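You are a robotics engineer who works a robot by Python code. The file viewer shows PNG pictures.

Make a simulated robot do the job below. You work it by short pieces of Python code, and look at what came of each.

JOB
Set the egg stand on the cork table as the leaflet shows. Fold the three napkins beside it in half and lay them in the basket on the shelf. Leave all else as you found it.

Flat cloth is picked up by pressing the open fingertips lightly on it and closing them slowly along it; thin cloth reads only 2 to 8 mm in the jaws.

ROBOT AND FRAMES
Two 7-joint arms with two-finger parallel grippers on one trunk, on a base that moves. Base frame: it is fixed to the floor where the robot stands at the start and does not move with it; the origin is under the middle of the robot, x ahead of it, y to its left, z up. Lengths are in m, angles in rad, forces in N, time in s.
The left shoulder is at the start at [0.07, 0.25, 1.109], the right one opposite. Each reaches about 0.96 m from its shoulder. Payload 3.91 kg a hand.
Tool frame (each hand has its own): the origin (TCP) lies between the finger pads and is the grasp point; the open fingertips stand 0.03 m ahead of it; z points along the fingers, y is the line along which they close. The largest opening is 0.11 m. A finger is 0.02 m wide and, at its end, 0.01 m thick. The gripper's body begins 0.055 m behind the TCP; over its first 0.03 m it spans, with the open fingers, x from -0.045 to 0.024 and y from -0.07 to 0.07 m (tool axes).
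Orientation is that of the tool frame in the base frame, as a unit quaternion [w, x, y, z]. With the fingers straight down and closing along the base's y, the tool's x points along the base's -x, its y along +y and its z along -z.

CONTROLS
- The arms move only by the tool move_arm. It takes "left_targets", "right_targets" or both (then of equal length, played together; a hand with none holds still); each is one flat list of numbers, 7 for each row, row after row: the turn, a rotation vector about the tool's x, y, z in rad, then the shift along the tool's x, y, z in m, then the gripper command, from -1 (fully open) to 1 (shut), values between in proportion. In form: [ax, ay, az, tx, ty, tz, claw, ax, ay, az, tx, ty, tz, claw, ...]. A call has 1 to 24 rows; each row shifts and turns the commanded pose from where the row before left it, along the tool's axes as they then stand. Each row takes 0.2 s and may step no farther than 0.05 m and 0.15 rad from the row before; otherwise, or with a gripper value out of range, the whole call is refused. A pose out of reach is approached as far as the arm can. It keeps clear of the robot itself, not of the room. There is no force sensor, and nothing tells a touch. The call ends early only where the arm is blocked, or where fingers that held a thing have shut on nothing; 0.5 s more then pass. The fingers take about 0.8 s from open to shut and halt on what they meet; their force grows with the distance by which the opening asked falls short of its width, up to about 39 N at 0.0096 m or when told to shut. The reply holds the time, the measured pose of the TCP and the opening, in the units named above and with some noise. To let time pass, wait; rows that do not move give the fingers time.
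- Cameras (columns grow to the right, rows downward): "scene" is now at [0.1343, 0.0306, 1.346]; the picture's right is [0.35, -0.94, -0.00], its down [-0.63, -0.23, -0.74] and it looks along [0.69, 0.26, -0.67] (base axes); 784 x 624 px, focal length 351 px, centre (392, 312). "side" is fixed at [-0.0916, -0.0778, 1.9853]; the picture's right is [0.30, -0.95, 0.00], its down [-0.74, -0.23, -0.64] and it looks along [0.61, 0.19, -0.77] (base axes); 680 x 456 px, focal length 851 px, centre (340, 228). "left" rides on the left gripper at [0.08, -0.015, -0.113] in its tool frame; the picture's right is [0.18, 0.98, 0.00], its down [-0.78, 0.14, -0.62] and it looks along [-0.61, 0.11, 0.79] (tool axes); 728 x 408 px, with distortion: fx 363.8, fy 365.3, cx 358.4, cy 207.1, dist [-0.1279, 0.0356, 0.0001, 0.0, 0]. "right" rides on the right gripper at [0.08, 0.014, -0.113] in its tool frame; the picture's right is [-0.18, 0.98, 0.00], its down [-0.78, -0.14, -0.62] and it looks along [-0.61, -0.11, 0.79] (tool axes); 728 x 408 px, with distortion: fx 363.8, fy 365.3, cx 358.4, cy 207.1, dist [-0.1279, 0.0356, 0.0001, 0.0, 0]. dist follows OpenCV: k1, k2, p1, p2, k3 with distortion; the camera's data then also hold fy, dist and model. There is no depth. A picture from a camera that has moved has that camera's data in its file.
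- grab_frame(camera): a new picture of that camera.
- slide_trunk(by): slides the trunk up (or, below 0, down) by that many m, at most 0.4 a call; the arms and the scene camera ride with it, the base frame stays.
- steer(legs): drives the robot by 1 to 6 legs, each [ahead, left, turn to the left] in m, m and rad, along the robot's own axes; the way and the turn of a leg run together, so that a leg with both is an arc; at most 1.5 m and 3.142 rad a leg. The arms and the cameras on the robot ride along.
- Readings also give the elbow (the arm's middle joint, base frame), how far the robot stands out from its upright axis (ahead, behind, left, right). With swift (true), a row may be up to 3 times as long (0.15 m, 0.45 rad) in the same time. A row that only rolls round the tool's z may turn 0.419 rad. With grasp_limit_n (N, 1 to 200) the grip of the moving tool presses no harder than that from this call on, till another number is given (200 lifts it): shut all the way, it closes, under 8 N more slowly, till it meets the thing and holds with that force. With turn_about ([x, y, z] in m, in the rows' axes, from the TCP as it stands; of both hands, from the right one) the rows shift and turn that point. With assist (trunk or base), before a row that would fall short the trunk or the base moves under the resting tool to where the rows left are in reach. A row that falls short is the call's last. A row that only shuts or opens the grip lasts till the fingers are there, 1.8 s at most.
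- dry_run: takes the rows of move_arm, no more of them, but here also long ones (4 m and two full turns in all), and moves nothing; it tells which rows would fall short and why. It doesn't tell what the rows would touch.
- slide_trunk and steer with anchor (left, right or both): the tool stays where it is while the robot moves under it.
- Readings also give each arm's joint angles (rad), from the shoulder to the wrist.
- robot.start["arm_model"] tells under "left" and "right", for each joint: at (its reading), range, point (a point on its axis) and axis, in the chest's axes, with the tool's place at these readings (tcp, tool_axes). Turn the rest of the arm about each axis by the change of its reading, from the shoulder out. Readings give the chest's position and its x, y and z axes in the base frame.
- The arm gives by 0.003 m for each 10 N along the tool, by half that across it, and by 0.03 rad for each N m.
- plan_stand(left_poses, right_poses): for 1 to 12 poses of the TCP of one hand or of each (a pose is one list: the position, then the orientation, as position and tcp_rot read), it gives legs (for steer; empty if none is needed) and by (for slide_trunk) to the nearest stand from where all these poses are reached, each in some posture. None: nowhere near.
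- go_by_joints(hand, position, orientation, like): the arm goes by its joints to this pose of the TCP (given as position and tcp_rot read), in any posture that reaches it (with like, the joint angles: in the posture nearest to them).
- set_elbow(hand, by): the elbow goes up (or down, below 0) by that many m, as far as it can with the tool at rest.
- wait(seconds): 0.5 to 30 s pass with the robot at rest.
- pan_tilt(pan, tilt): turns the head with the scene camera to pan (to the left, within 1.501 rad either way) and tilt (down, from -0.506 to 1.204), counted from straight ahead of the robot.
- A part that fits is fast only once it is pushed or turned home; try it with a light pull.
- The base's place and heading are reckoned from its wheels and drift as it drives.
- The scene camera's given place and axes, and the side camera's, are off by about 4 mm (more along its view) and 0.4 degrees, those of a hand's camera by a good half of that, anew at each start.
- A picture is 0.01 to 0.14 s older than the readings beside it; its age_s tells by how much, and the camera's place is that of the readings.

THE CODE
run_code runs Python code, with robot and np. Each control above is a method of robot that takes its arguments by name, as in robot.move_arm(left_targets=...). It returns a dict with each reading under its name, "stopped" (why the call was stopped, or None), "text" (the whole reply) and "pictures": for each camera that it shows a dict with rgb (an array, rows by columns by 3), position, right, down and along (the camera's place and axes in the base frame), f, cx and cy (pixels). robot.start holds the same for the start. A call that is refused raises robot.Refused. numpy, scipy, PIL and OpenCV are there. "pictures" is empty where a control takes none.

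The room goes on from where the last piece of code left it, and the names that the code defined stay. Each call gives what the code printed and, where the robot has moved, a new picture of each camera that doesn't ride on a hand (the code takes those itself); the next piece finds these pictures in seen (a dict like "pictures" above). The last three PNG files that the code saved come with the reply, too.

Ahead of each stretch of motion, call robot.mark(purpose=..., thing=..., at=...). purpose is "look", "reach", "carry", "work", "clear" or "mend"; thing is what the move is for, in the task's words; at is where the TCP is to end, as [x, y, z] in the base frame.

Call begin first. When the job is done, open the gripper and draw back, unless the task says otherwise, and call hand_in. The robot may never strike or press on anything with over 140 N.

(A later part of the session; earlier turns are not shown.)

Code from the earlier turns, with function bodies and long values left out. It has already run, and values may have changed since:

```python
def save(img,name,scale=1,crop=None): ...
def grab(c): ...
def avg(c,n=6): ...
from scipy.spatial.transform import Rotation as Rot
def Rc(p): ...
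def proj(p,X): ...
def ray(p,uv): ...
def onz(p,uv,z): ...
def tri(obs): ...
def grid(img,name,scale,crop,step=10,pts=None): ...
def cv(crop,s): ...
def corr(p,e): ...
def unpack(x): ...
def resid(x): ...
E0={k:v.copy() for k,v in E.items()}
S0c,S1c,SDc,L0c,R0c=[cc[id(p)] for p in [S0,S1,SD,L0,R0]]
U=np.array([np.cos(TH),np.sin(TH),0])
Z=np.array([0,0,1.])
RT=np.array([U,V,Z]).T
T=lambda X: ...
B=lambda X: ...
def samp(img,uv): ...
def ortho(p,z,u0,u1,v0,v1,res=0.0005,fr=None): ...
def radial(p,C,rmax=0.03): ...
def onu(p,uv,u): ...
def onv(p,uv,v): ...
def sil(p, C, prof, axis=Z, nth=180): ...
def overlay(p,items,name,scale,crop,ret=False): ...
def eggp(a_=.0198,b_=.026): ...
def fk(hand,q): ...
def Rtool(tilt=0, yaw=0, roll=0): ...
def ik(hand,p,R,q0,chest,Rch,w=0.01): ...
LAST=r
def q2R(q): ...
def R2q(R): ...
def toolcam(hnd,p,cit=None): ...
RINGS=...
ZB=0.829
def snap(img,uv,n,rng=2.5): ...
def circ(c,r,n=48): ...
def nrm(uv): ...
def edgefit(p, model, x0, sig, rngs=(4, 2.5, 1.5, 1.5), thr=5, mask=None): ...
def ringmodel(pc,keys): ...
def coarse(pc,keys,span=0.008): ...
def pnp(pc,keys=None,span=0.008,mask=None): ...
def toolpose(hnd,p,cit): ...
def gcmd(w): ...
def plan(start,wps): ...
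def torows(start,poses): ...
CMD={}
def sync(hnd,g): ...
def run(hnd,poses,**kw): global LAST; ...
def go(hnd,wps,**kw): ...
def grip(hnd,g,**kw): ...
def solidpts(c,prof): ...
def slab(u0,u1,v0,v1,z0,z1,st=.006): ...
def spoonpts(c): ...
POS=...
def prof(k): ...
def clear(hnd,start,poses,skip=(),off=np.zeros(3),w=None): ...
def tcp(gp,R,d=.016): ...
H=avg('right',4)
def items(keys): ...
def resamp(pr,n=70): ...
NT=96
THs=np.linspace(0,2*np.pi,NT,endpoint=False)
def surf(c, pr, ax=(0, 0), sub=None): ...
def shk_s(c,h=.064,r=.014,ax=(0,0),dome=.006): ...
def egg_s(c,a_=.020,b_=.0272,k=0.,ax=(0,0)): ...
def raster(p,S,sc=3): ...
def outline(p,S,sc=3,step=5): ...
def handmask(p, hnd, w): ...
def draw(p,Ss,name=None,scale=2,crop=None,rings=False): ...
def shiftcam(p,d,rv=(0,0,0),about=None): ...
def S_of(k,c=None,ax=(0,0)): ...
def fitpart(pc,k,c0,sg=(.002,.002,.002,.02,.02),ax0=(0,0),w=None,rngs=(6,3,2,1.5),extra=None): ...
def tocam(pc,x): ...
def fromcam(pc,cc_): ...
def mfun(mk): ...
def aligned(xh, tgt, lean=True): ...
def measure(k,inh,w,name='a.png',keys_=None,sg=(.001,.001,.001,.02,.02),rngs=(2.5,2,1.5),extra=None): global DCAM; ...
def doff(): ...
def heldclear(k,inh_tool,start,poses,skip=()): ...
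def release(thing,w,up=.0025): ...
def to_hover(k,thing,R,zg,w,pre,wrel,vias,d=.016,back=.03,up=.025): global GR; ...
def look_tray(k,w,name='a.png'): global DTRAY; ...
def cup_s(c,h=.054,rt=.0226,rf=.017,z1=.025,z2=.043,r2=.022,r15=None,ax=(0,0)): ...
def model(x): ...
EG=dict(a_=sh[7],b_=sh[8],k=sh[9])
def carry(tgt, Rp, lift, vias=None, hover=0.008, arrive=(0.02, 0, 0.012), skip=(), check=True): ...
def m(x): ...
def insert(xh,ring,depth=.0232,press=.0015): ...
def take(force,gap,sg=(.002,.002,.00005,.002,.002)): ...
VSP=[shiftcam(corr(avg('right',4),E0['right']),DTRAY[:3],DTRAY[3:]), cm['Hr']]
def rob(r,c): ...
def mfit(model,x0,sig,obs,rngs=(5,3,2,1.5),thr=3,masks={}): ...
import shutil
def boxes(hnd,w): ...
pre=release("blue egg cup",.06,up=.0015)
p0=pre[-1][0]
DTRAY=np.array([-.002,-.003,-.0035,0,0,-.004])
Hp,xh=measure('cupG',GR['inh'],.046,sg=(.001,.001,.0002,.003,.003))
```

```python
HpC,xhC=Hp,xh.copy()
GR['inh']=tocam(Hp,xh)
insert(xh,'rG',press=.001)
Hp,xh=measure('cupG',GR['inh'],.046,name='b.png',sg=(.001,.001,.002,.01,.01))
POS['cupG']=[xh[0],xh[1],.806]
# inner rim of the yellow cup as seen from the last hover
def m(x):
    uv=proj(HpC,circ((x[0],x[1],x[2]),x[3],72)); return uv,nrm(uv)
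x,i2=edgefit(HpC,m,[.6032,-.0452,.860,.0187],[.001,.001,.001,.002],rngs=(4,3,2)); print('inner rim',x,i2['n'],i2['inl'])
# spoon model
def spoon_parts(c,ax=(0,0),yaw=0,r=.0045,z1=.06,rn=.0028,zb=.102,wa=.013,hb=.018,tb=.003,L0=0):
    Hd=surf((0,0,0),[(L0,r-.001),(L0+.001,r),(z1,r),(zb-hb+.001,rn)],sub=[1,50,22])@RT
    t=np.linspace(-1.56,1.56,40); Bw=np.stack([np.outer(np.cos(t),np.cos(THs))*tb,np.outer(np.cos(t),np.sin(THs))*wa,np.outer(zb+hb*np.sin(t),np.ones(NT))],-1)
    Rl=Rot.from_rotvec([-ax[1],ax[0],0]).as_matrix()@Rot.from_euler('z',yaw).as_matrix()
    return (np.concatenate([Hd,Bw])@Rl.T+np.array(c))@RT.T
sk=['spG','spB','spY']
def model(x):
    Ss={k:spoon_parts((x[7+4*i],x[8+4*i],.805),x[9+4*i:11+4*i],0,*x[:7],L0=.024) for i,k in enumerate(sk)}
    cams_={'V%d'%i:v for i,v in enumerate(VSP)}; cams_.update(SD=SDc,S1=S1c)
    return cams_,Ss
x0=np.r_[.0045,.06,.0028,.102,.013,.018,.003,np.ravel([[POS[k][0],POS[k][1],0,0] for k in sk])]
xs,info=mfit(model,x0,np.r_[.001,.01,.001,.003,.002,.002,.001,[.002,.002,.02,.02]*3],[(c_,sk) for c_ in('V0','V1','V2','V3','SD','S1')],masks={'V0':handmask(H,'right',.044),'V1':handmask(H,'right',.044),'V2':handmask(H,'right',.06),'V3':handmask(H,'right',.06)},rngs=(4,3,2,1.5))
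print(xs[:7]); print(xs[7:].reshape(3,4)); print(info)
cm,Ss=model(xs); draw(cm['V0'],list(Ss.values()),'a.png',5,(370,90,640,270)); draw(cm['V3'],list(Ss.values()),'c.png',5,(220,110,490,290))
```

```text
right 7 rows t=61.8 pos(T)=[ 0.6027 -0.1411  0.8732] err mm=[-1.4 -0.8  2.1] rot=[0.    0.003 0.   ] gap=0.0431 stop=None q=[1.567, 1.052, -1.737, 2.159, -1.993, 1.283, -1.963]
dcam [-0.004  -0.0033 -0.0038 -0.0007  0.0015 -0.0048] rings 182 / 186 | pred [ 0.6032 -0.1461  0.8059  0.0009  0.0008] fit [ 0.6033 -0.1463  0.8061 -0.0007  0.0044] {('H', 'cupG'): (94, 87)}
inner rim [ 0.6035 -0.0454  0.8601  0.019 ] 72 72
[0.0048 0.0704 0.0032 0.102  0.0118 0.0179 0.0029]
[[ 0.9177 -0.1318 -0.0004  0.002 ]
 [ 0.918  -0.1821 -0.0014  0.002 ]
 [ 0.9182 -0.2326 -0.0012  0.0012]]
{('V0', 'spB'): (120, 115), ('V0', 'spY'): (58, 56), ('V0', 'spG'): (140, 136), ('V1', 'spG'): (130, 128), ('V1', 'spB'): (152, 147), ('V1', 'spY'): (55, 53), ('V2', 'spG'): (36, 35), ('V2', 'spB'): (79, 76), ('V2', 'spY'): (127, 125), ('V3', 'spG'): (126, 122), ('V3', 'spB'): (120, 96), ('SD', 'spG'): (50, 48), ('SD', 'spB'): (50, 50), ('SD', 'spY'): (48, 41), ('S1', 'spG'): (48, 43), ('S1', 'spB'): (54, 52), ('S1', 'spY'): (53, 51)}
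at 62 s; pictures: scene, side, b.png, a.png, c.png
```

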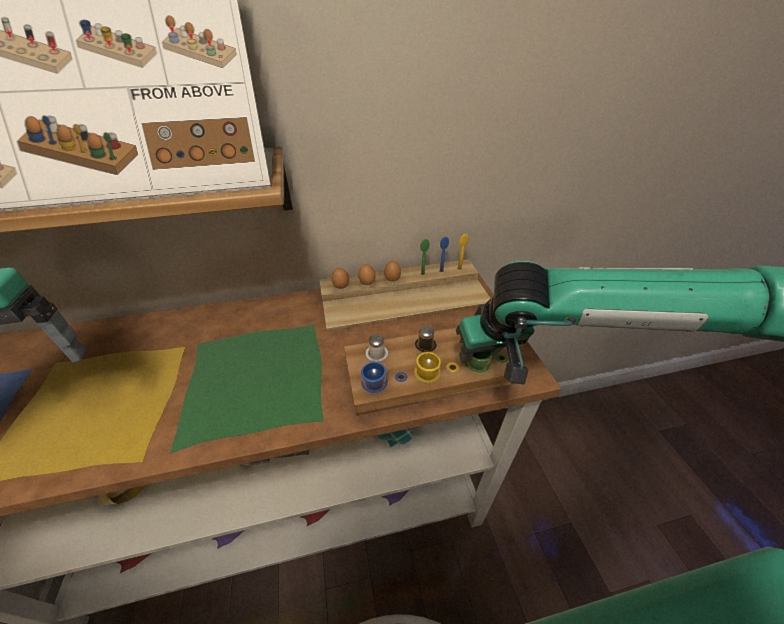

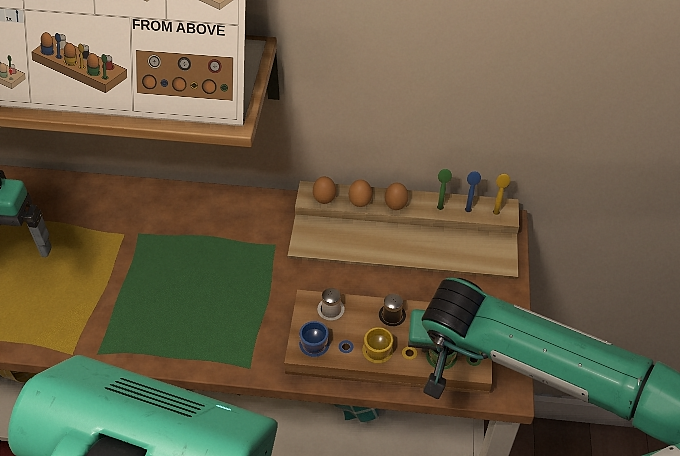

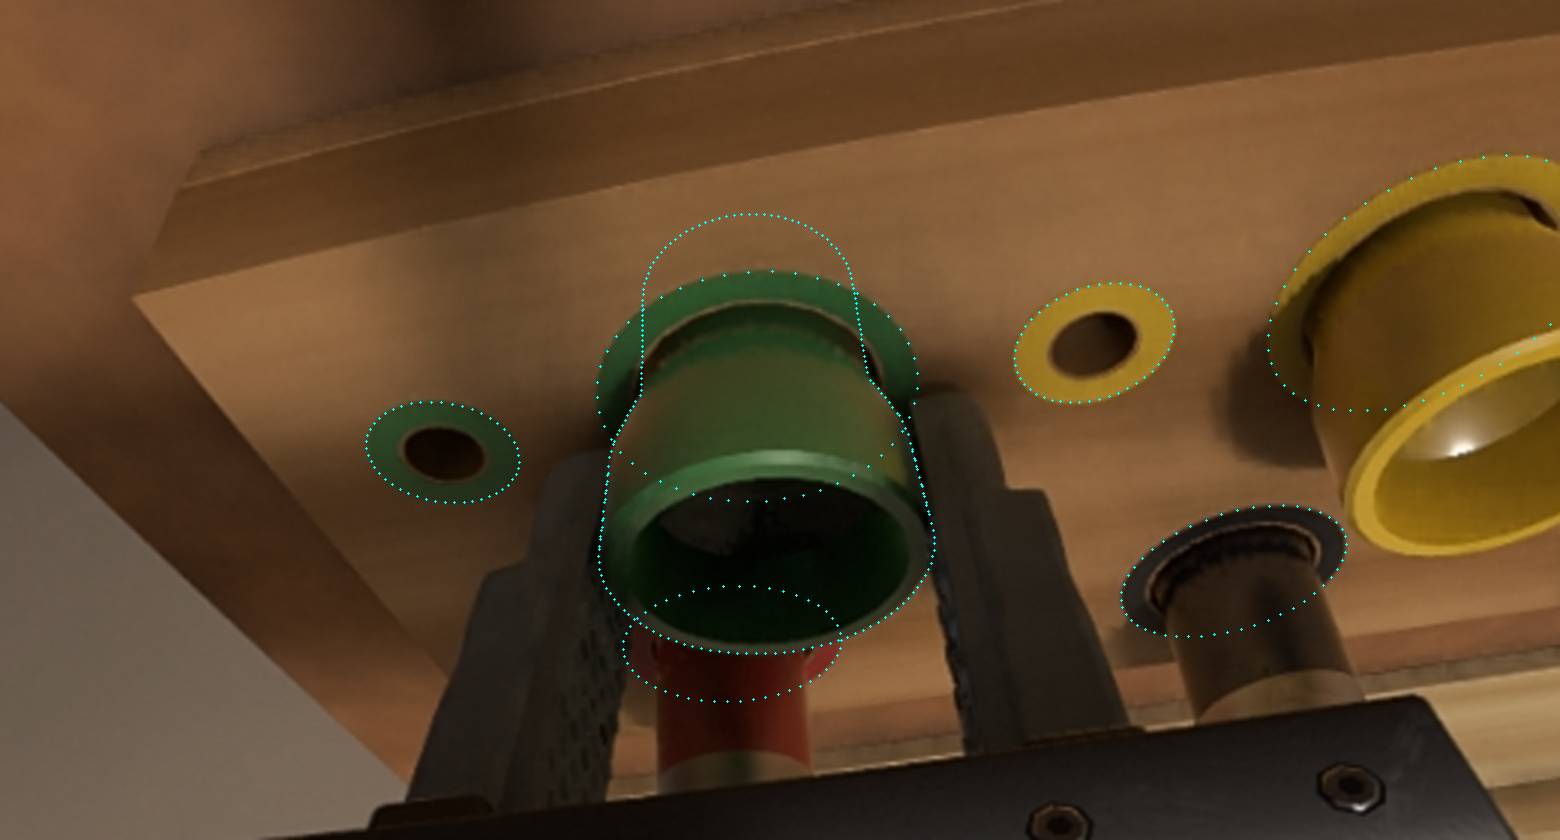

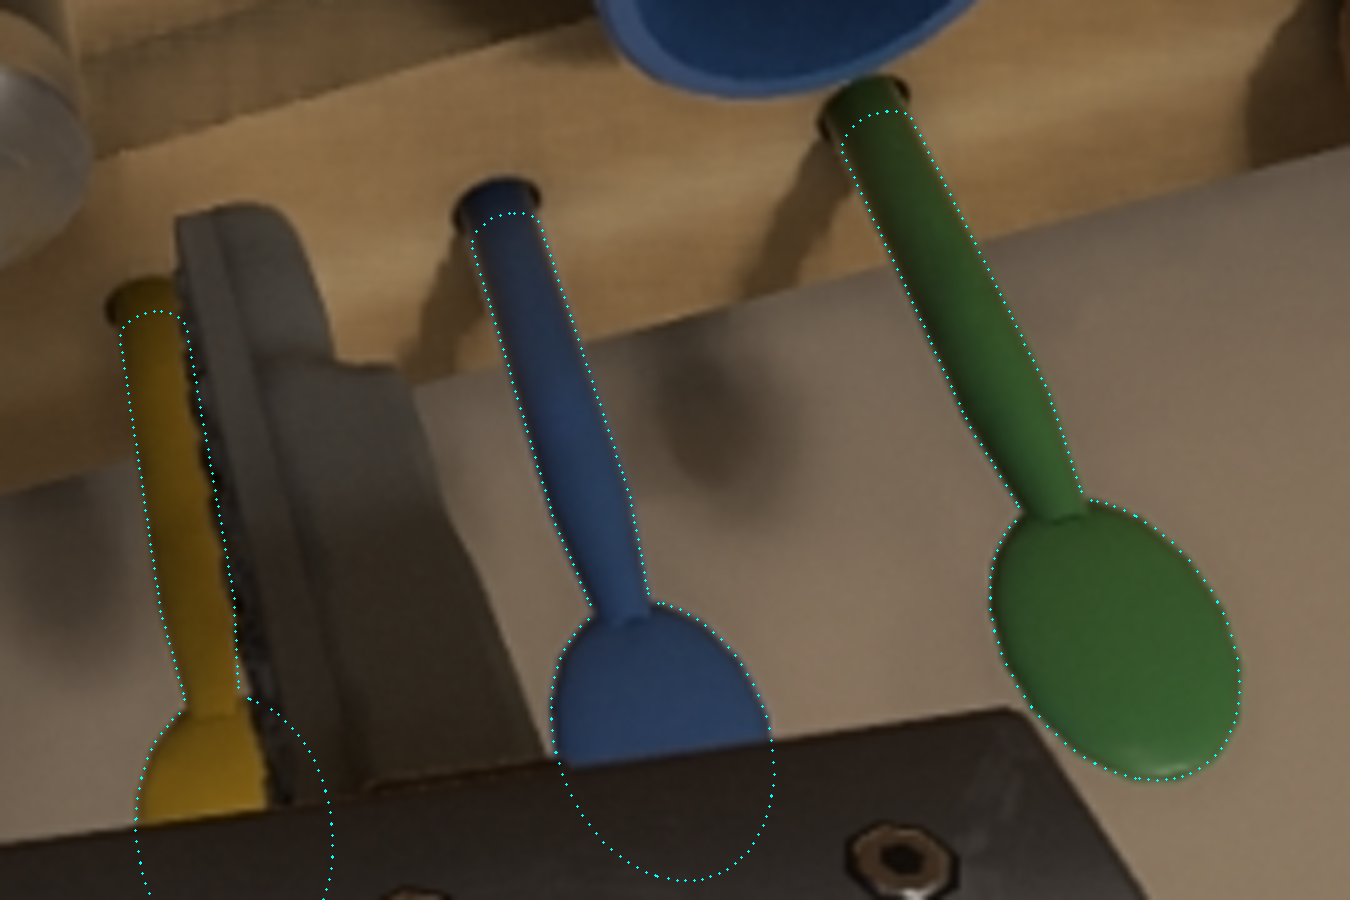

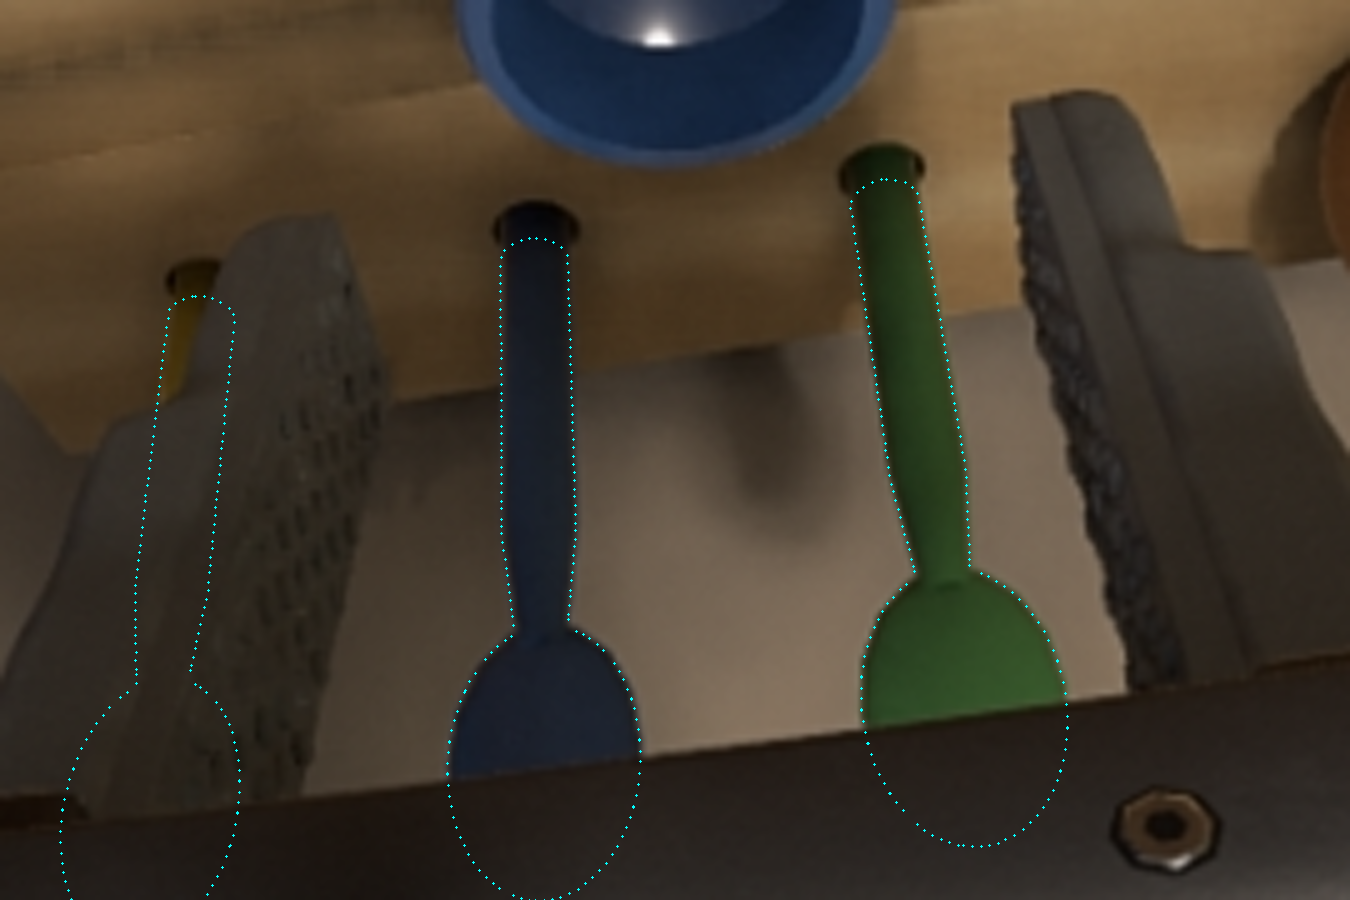

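```python
SP=dict(r=xs[0],z1=xs[1],rn=xs[2],zb=xs[3],wa=xs[4],hb=xs[5],tb=xs[6])
for i,k in enumerate(sk): POS[k]=[xs[7+4*i],xs[8+4*i],.805]
def spoonpts(c): return spoon_parts(c,**SP)[::2,::6].reshape(-1,3)
EGG=[(EG['b_']*np.sin(t),EG['a_']*np.cos(t)*(1-EG['k']*np.sin(t))) for t in np.linspace(-1.56,1.56,41)]
e=np.array(EGG); print('widest',e[e[:,1].argmax()], 'rim contact z',np.interp(.019,e[:18,1],e[:18,0]))
for k,t_,y_ in(('egg3',25,0),('egg3',30,0),('egg3',30,-10),('egg2',30,0),('egg1',30,10),('egg1',30,20)):
    R=Rtool(t_,y_); pg=tcp(POS[k][:2]+[.8425],R,.022); st=(pg-R[:,2]*.045+Z*.01,R,gcmd(.054))
    ps=plan(st,[dict(p=pg-R[:,2]*.02,v=.025),dict(p=pg,v=.015),dict(p=pg+B([-.01,0,.06]))]); print(k,t_,y_,clear('right',st,ps))
    q,e_,pts=ik('right',pg,R,np.array(LAST['right_joint angles']),np.array(LAST['chest position']),np.array(LAST['chest axes']).T); print('    ',np.round(q,2),round(e_,4))
```

```text
widest [-0.0022  0.0216] rim contact z -0.014928075150428209
egg3 25 0 {'rack': 10.3, 'egg2': 6.7, 'egg3': 5.5, 'spG': 14.7}
     [ 1.49  0.37 -1.64  0.99 -1.86  1.1  -2.44] 0.0
egg3 30 0 {'rack': 9.6, 'egg2': 6.7, 'egg3': 5.5, 'spG': 17.0}
     [ 1.49  0.4  -1.67  1.08 -1.94  1.03 -2.34] 0.0
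egg3 30 -10 {'rack': 9.5, 'egg2': 5.4, 'egg3': 5.5}
     [ 1.5   0.37 -1.69  1.06 -2.    1.1  -2.14] 0.0
egg2 30 0 {'rack': 9.6, 'egg1': 7.0, 'egg2': 5.5, 'egg3': 6.7}
     [ 1.5   0.28 -1.68  1.02 -1.96  1.06 -2.27] 0.0
egg1 30 10 {'rack': 9.5, 'egg1': 5.5, 'egg2': 5.7}
     [ 1.48  0.18 -1.65  0.94 -1.92  1.02 -2.44] 0.0
egg1 30 20 {'rack': 9.5, 'egg1': 5.5, 'egg2': 1.7}
     [ 1.47  0.21 -1.62  0.94 -1.84  0.98 -2.67] 0.0
at 62 s; pictures: none, as the robot has not moved
```

```python
pre=release("green egg cup",.06,up=.0015)
p0=pre[-1][0]; DTRAY=np.array([-.002,-.0038,-.004,-.001,-.0016,-.004]); OFF=B([-.003,-.0055,-.0035])
to_hover('egg3',"egg",Rtool(28,0),.8425,.054,pre,.06,[dict(p=p0+Z*.06+U*.005,v=.028,r=.025)],d=.022,back=.04,up=.012)
```

```text
right 2 rows t=62.9 pos(T)=[ 0.6032 -0.1412  0.8734] err mm=[-0.9 -1.   0.8] rot=[0.002 0.002 0.001] gap=0.0599 stop=None q=[1.567, 1.054, -1.735, 2.157, -1.991, 1.283, -1.965]
10 {'board': 13.1, 'cupG': 6.9}
right 10 rows t=65.4 pos(T)=[ 0.8904 -0.0456  0.9144] err mm=[-1.3  0.1  1.7] rot=[ 0.003 -0.001 -0.002] gap=0.054 stop=None q=[1.583, 0.447, -1.66, 1.183, -1.883, 1.14, -2.318]
dtray [-0.0023 -0.004  -0.0046 -0.0008 -0.0015 -0.0028  0.     -0.0001] off [-0.0035 -0.0057 -0.0036] {'egg3': (142, 116), 'egg2': (157, 151), 'egg1': (162, 151)}
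at 65 s; pictures: scene, side, a.png
```

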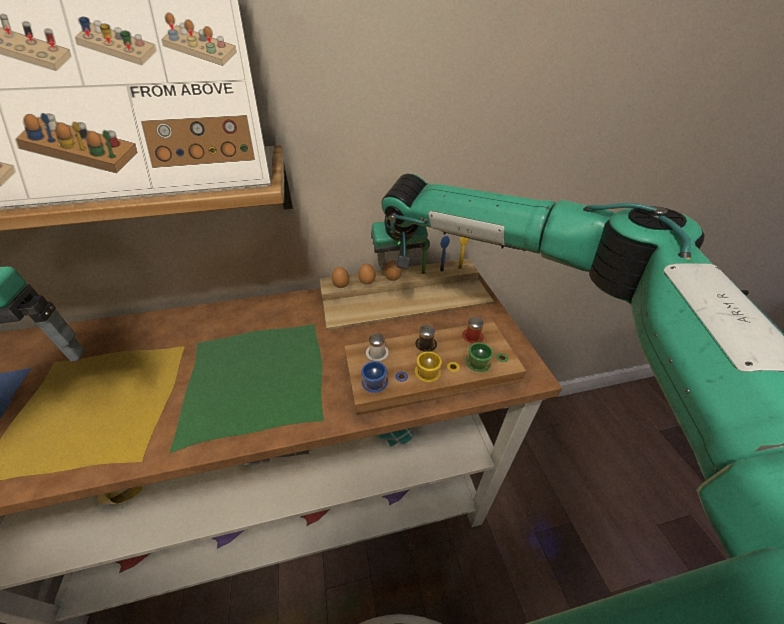

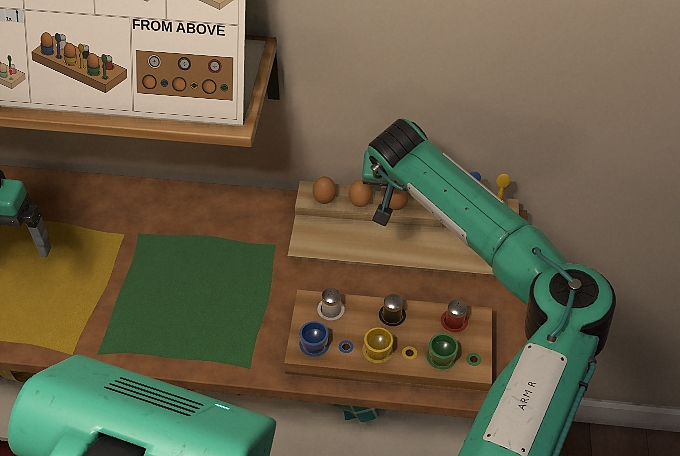

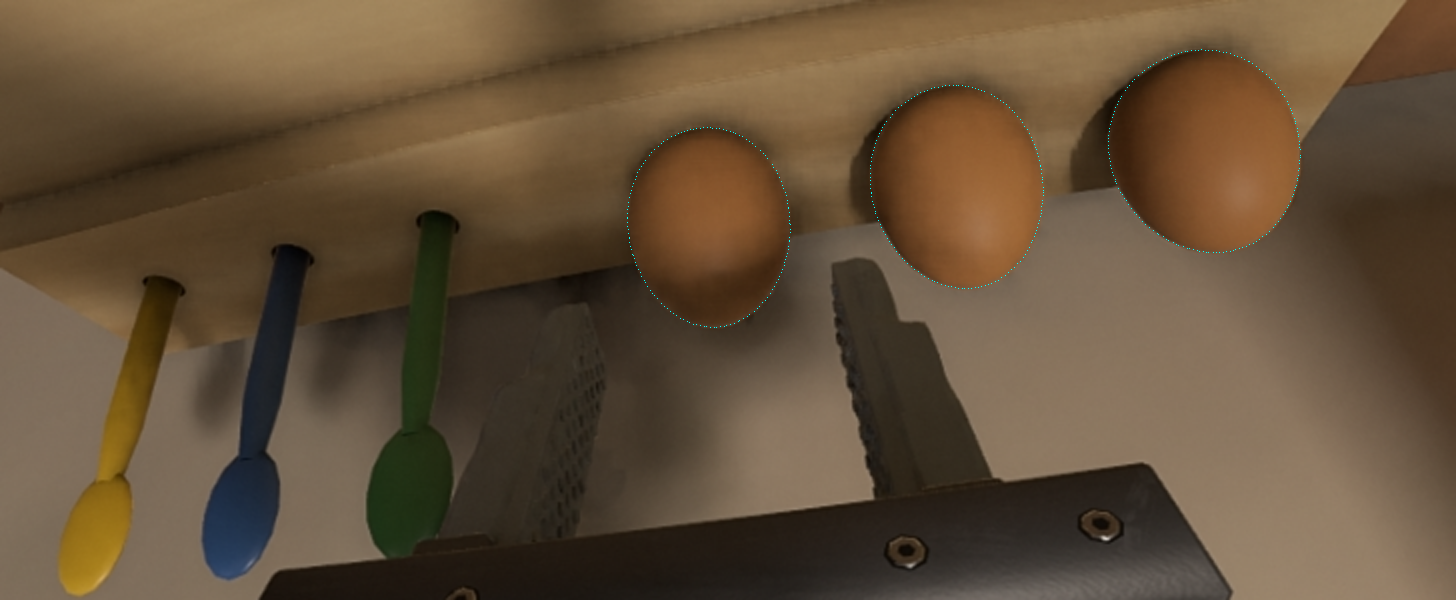

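```python
take(6,.0425,sg=(.002,.002,.0003,.01,.01))
OFF=B([-.0055,-.0055,-.0035]); GR['depth']=0
carry([*POS['cupG'][:2],.875],Rtool(28,0),(-.012,0,.07),hover=.016,arrive=(.015,0,.035),skip=['cupG'])
Hp,xh=measure('egg3',GR['inh'],.044,sg=(.001,.001,.001,.03,.03))
```

```text
4 {'rack': 4.9, 'egg2': 6.2, 'egg3': 5.5, 'spG': 11.9}
right 4 rows t=66.7 pos(T)=[ 0.91   -0.0453  0.8662] err mm=[-1.   0.3  0.7] rot=[ 0.001  0.002 -0.001] gap=0.054 stop=None q=[1.515, 0.393, -1.67, 1.061, -1.895, 1.065, -2.363]
right 1 rows t=67.9 pos(T)=[ 0.91   -0.0454  0.8661] err mm=[-1.   0.2  0.6] rot=[-0.003  0.006 -0.002] gap=0.0417 stop=None q=[1.517, 0.389, -1.672, 1.058, -1.894, 1.07, -2.367]
at grasp [ 0.9188 -0.0512  0.8445 -0.0006 -0.0013] was [ 0.9178 -0.0513  0.8444] {('H', 'egg3'): (126, 103)}
ref in tool [-0.002   0.0002  0.0201]
13 {'rack': 9.1, 'cupG': 16.7, 'egg2': 12.7, 'spG': 15.7} held {'egg2': 22.0}
right 13 rows t=70.9 pos(T)=[ 0.5962 -0.1412  0.9118] err mm=[-1.4 -0.3  0.5] rot=[-0.003  0.    -0.002] gap=0.0417 stop=None q=[1.644, 1.098, -1.742, 2.26, -2.08, 1.293, -1.892]
dcam [-0.0044 -0.0033 -0.0041 -0.0001  0.0017 -0.0042] rings 192 / 194 | pred [ 0.6029 -0.1464  0.8901 -0.0017 -0.0011] fit [ 0.6023 -0.1463  0.8901  0.024  -0.0069] {('H', 'egg3'): (136, 130)}
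at 71 s; pictures: scene, side, b.png, a.png
```

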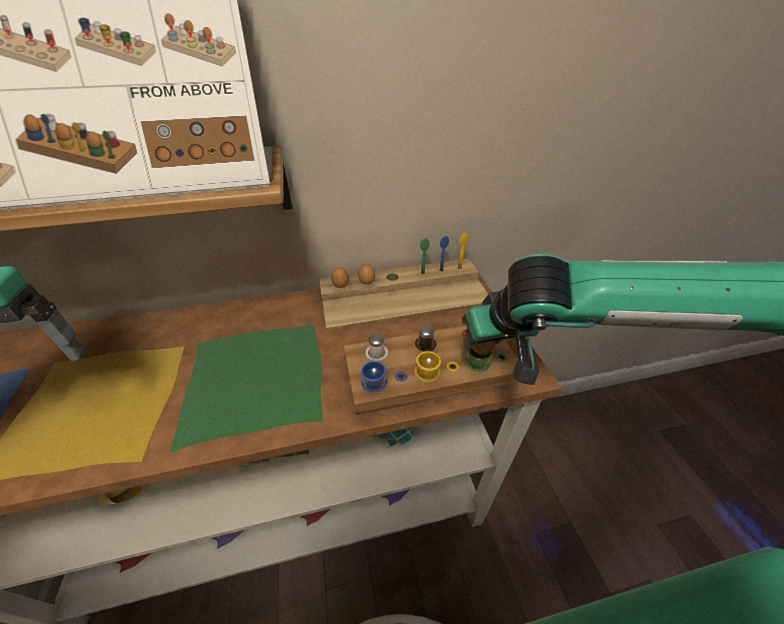

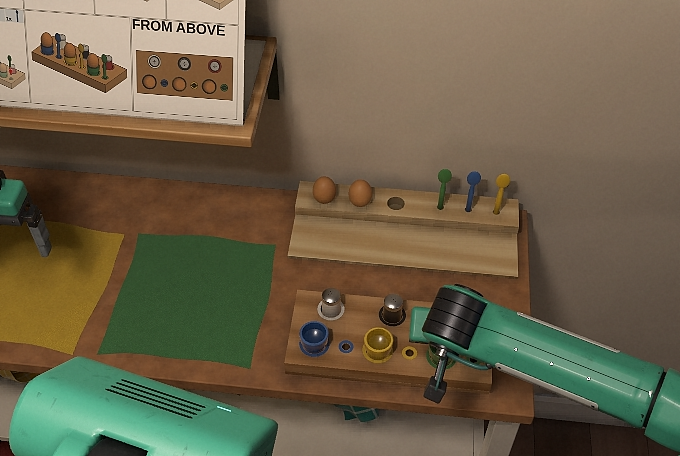

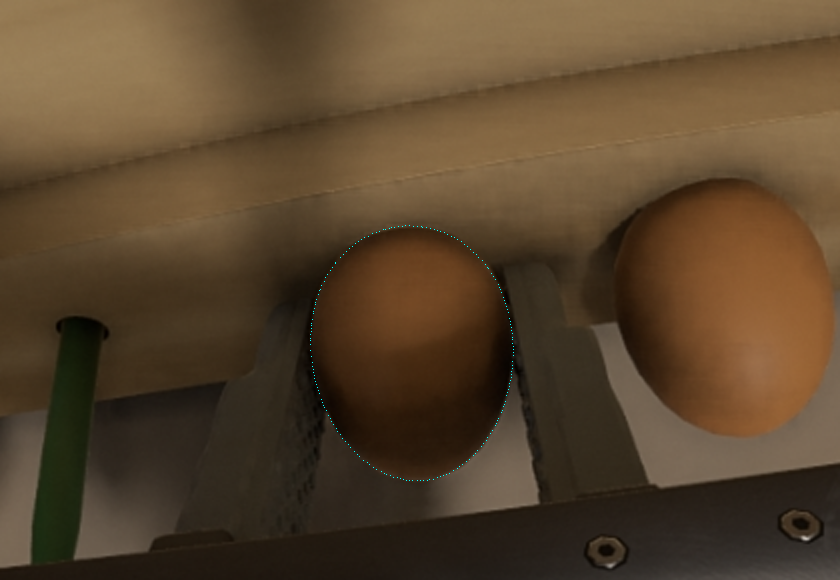

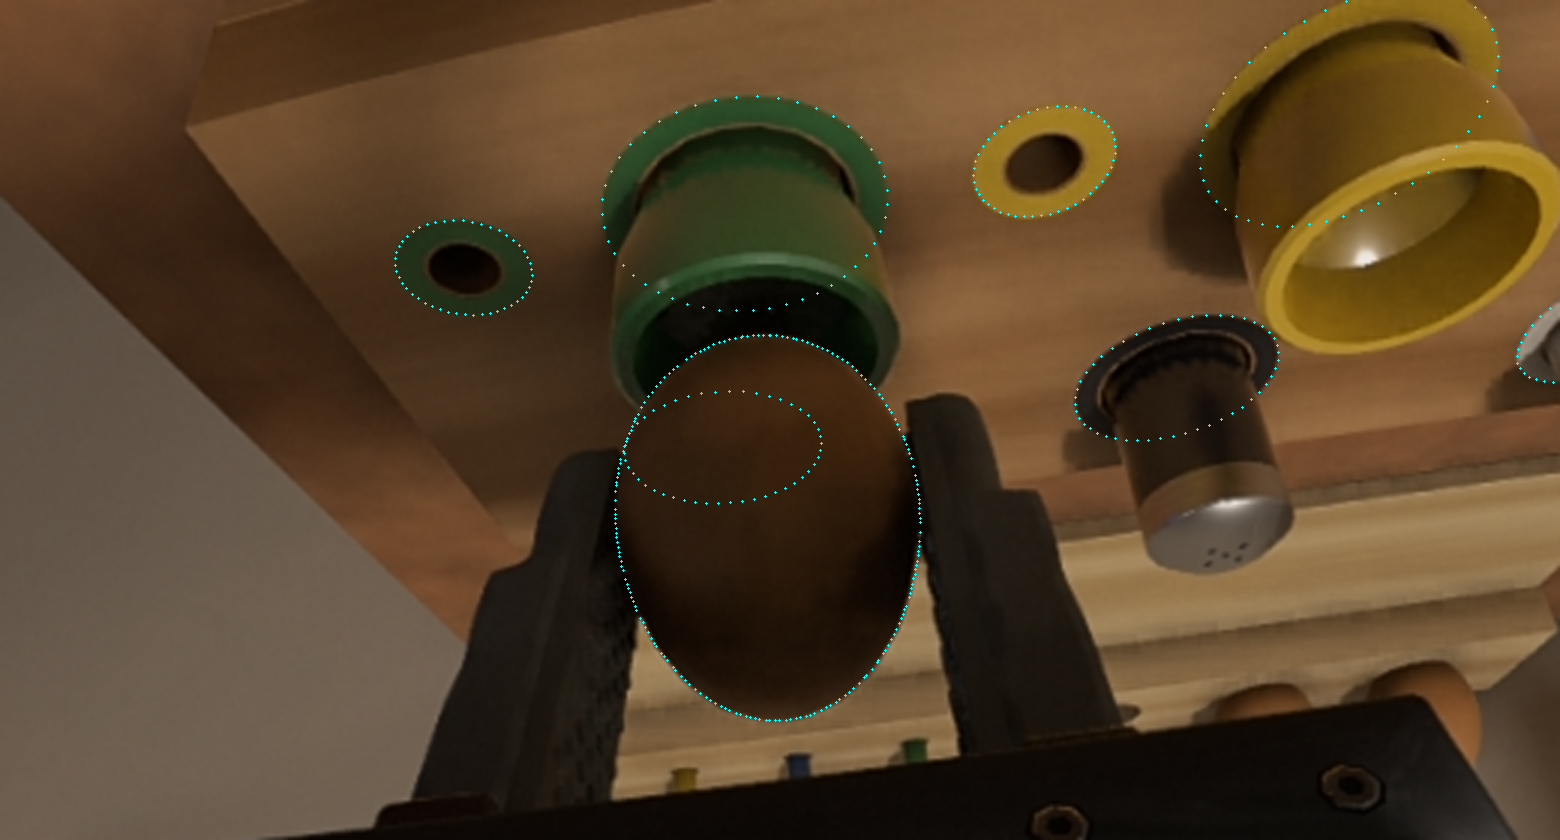

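```python
def seat_egg(xh,cup,z=.8745):
    p1,R1=aligned(xh,[*POS[cup][:2],z],lean=False)
    run('right',[(p1+Z*d,R1,1) for d in(.011,.005,.0015,0)])
GR['inh']=tocam(Hp,np.r_[xh[:3],.01,0])
seat_egg(xh,'cupG')
Hp,xh=measure('egg3',GR['inh'],.044,sg=(.001,.001,.001,.03,.03))
```

```text
right 4 rows t=71.9 pos(T)=[ 0.5969 -0.1411  0.9003] err mm=[-1.7 -0.1  4.6] rot=[-0.006 -0.004 -0.003] gap=0.0417 stop=None q=[1.618, 1.094, -1.751, 2.255, -2.115, 1.278, -1.88]
dcam [-0.0046 -0.0034 -0.0042 -0.0002  0.0017 -0.0042] rings 201 / 203 | pred [ 0.6029 -0.1461  0.8783  0.0065  0.001 ] fit [ 0.6029 -0.1462  0.8784 -0.0015 -0.0056] {('H', 'egg3'): (123, 106)}
at 72 s; pictures: scene, side, a.png
```

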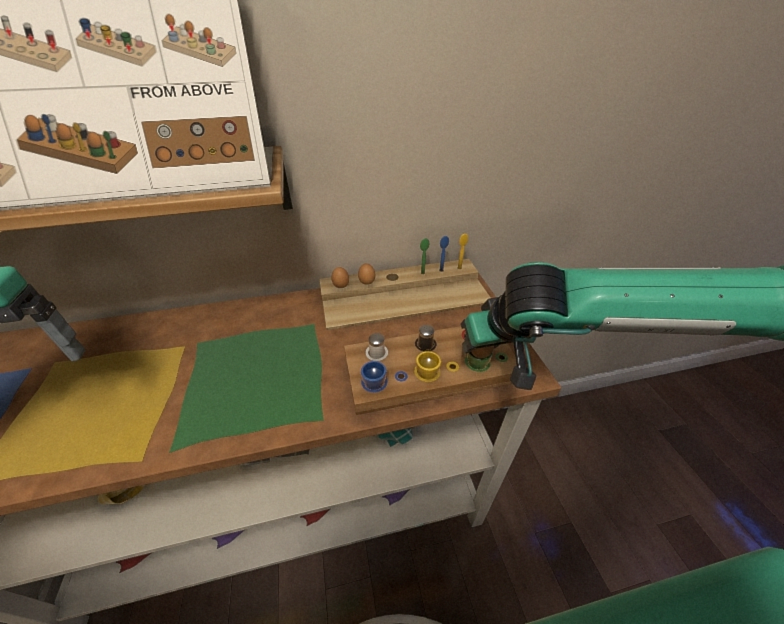

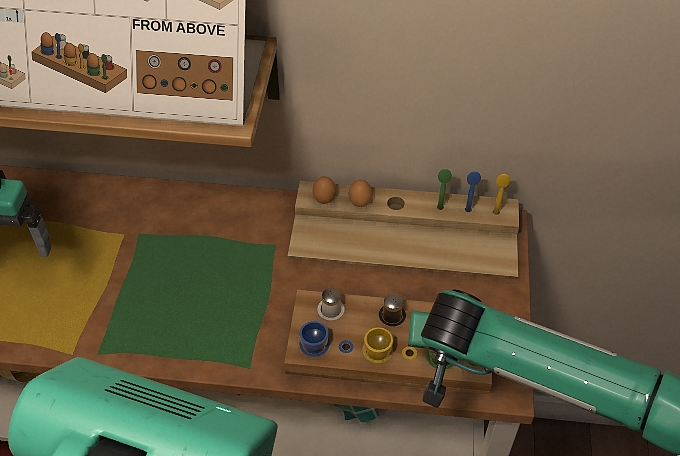

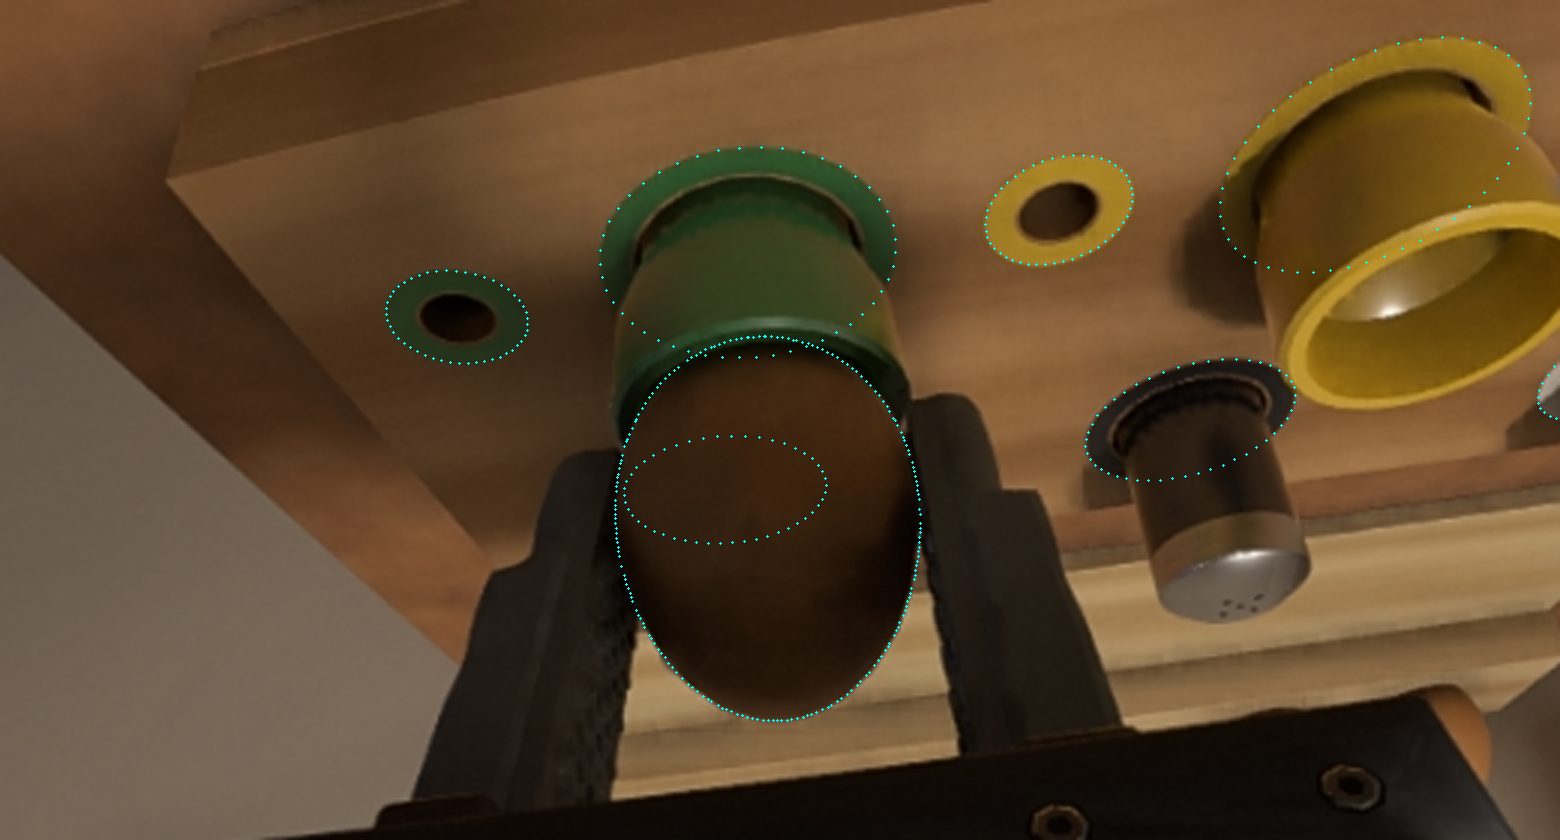

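```python
p,R,_=CMD['right']; robot.mark(purpose="clear",thing="egg",at=(p+Z*.05).tolist())
pre=[(p+Z*.0035,R,1),(p+Z*.0037,R,gcmd(.056)),(p+Z*.004,R,gcmd(.056))]
POS['egg3']=[.6031,-.1462,.8783]
p0=pre[-1][0]; OFF=B([-.0035,-.0057,-.0036])
to_hover('egg2',"egg",Rtool(28,0),.8425,.054,pre,.056,[dict(p=p0+Z*.06-U*.003,v=.028,r=.02)],d=.022,back=.04,up=.012)
```

```text
right 3 rows t=72.9 pos(T)=[ 0.597  -0.1411  0.9008] err mm=[-1.6 -0.1  1.1] rot=[-0.001  0.002 -0.003] gap=0.0557 stop=None q=[1.62, 1.096, -1.747, 2.255, -2.107, 1.276, -1.883]
11 {'cupG': 11.2, 'egg3': 6.0}
right 11 rows t=75.5 pos(T)=[0.8897 0.0205 0.9144] err mm=[-2.5  0.8  1.6] rot=[ 0.002  0.008 -0.003] gap=0.0557 stop=None q=[1.581, 0.321, -1.658, 1.124, -1.895, 1.171, -2.253]
dtray [-0.0018 -0.0035 -0.005  -0.0002 -0.0021 -0.0027  0.      0.0003] off [-0.0039 -0.0042 -0.0037] {'egg2': (148, 134), 'egg1': (154, 148)}
at 75 s; pictures: scene, side, a.png
```

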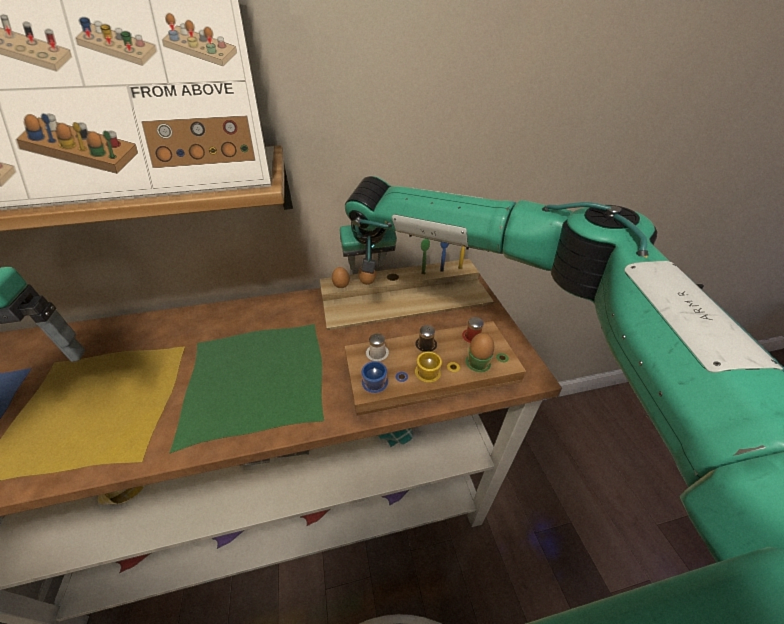

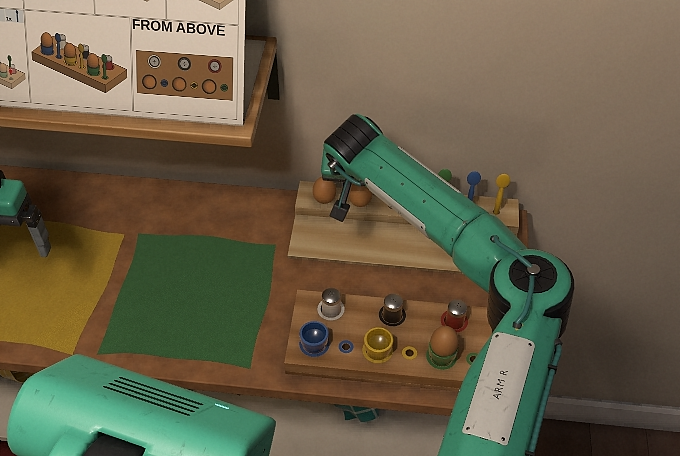

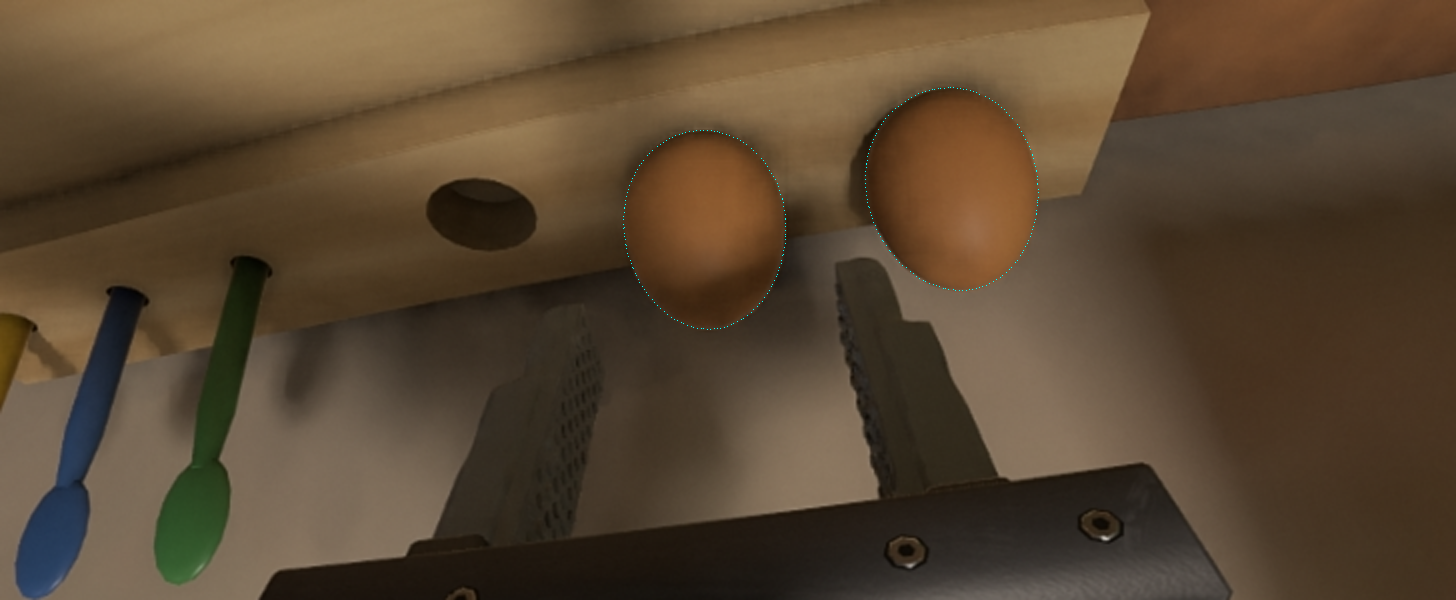

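```python
GR['zg']=.8432
take(6,.0425,sg=(.002,.002,.0003,.01,.01))
OFF=B([-.0055,-.004,-.0037]); GR['depth']=0
carry([*POS['cupY'][:2],.878],Rtool(28,0),(-.012,0,.07),hover=.014,arrive=(.015,0,.035),skip=['cupY'])
Hp,xh=measure('egg2',GR['inh'],.044,sg=(.001,.001,.001,.03,.03))
```

```text
4 {'rack': 5.5, 'egg1': 6.3, 'egg2': 5.5}
right 4 rows t=76.8 pos(T)=[0.9099 0.0195 0.8676] err mm=[-1.5  0.9  1.3] rot=[ 0.001  0.006 -0.001] gap=0.0557 stop=None q=[1.515, 0.271, -1.67, 0.998, -1.911, 1.094, -2.302]
right 1 rows t=78.1 pos(T)=[0.9098 0.0192 0.8673] err mm=[-1.6  0.6  1. ] rot=[ 0.001 -0.002 -0.003] gap=0.0417 stop=None q=[1.515, 0.272, -1.674, 1.005, -1.918, 1.089, -2.295]
at grasp [ 0.9189  0.0142  0.844  -0.0065  0.0014] was [0.9178 0.0143 0.8444] {('H', 'egg2'): (126, 87)}
ref in tool [-0.0008  0.0003  0.0207]
13 {'rack': 9.6, 'cupY': 18.7, 'egg1': 12.5} held {'egg1': 21.7}
right 13 rows t=81.0 pos(T)=[ 0.5957 -0.0417  0.9152] err mm=[-2.5 -0.2  1.6] rot=[ 0.001 -0.002 -0.003] gap=0.0417 stop=None q=[1.642, 0.82, -1.726, 2.241, -2.093, 1.4, -1.653]
dcam [-0.004  -0.002  -0.0039 -0.0017  0.0015 -0.0045] rings 188 / 189 | pred [ 0.6023 -0.0456  0.8925 -0.0039  0.0023] fit [ 0.6018 -0.0456  0.8926  0.0228 -0.0067] {('H', 'egg2'): (137, 130)}
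at 81 s; pictures: scene, side, b.png, a.png
```

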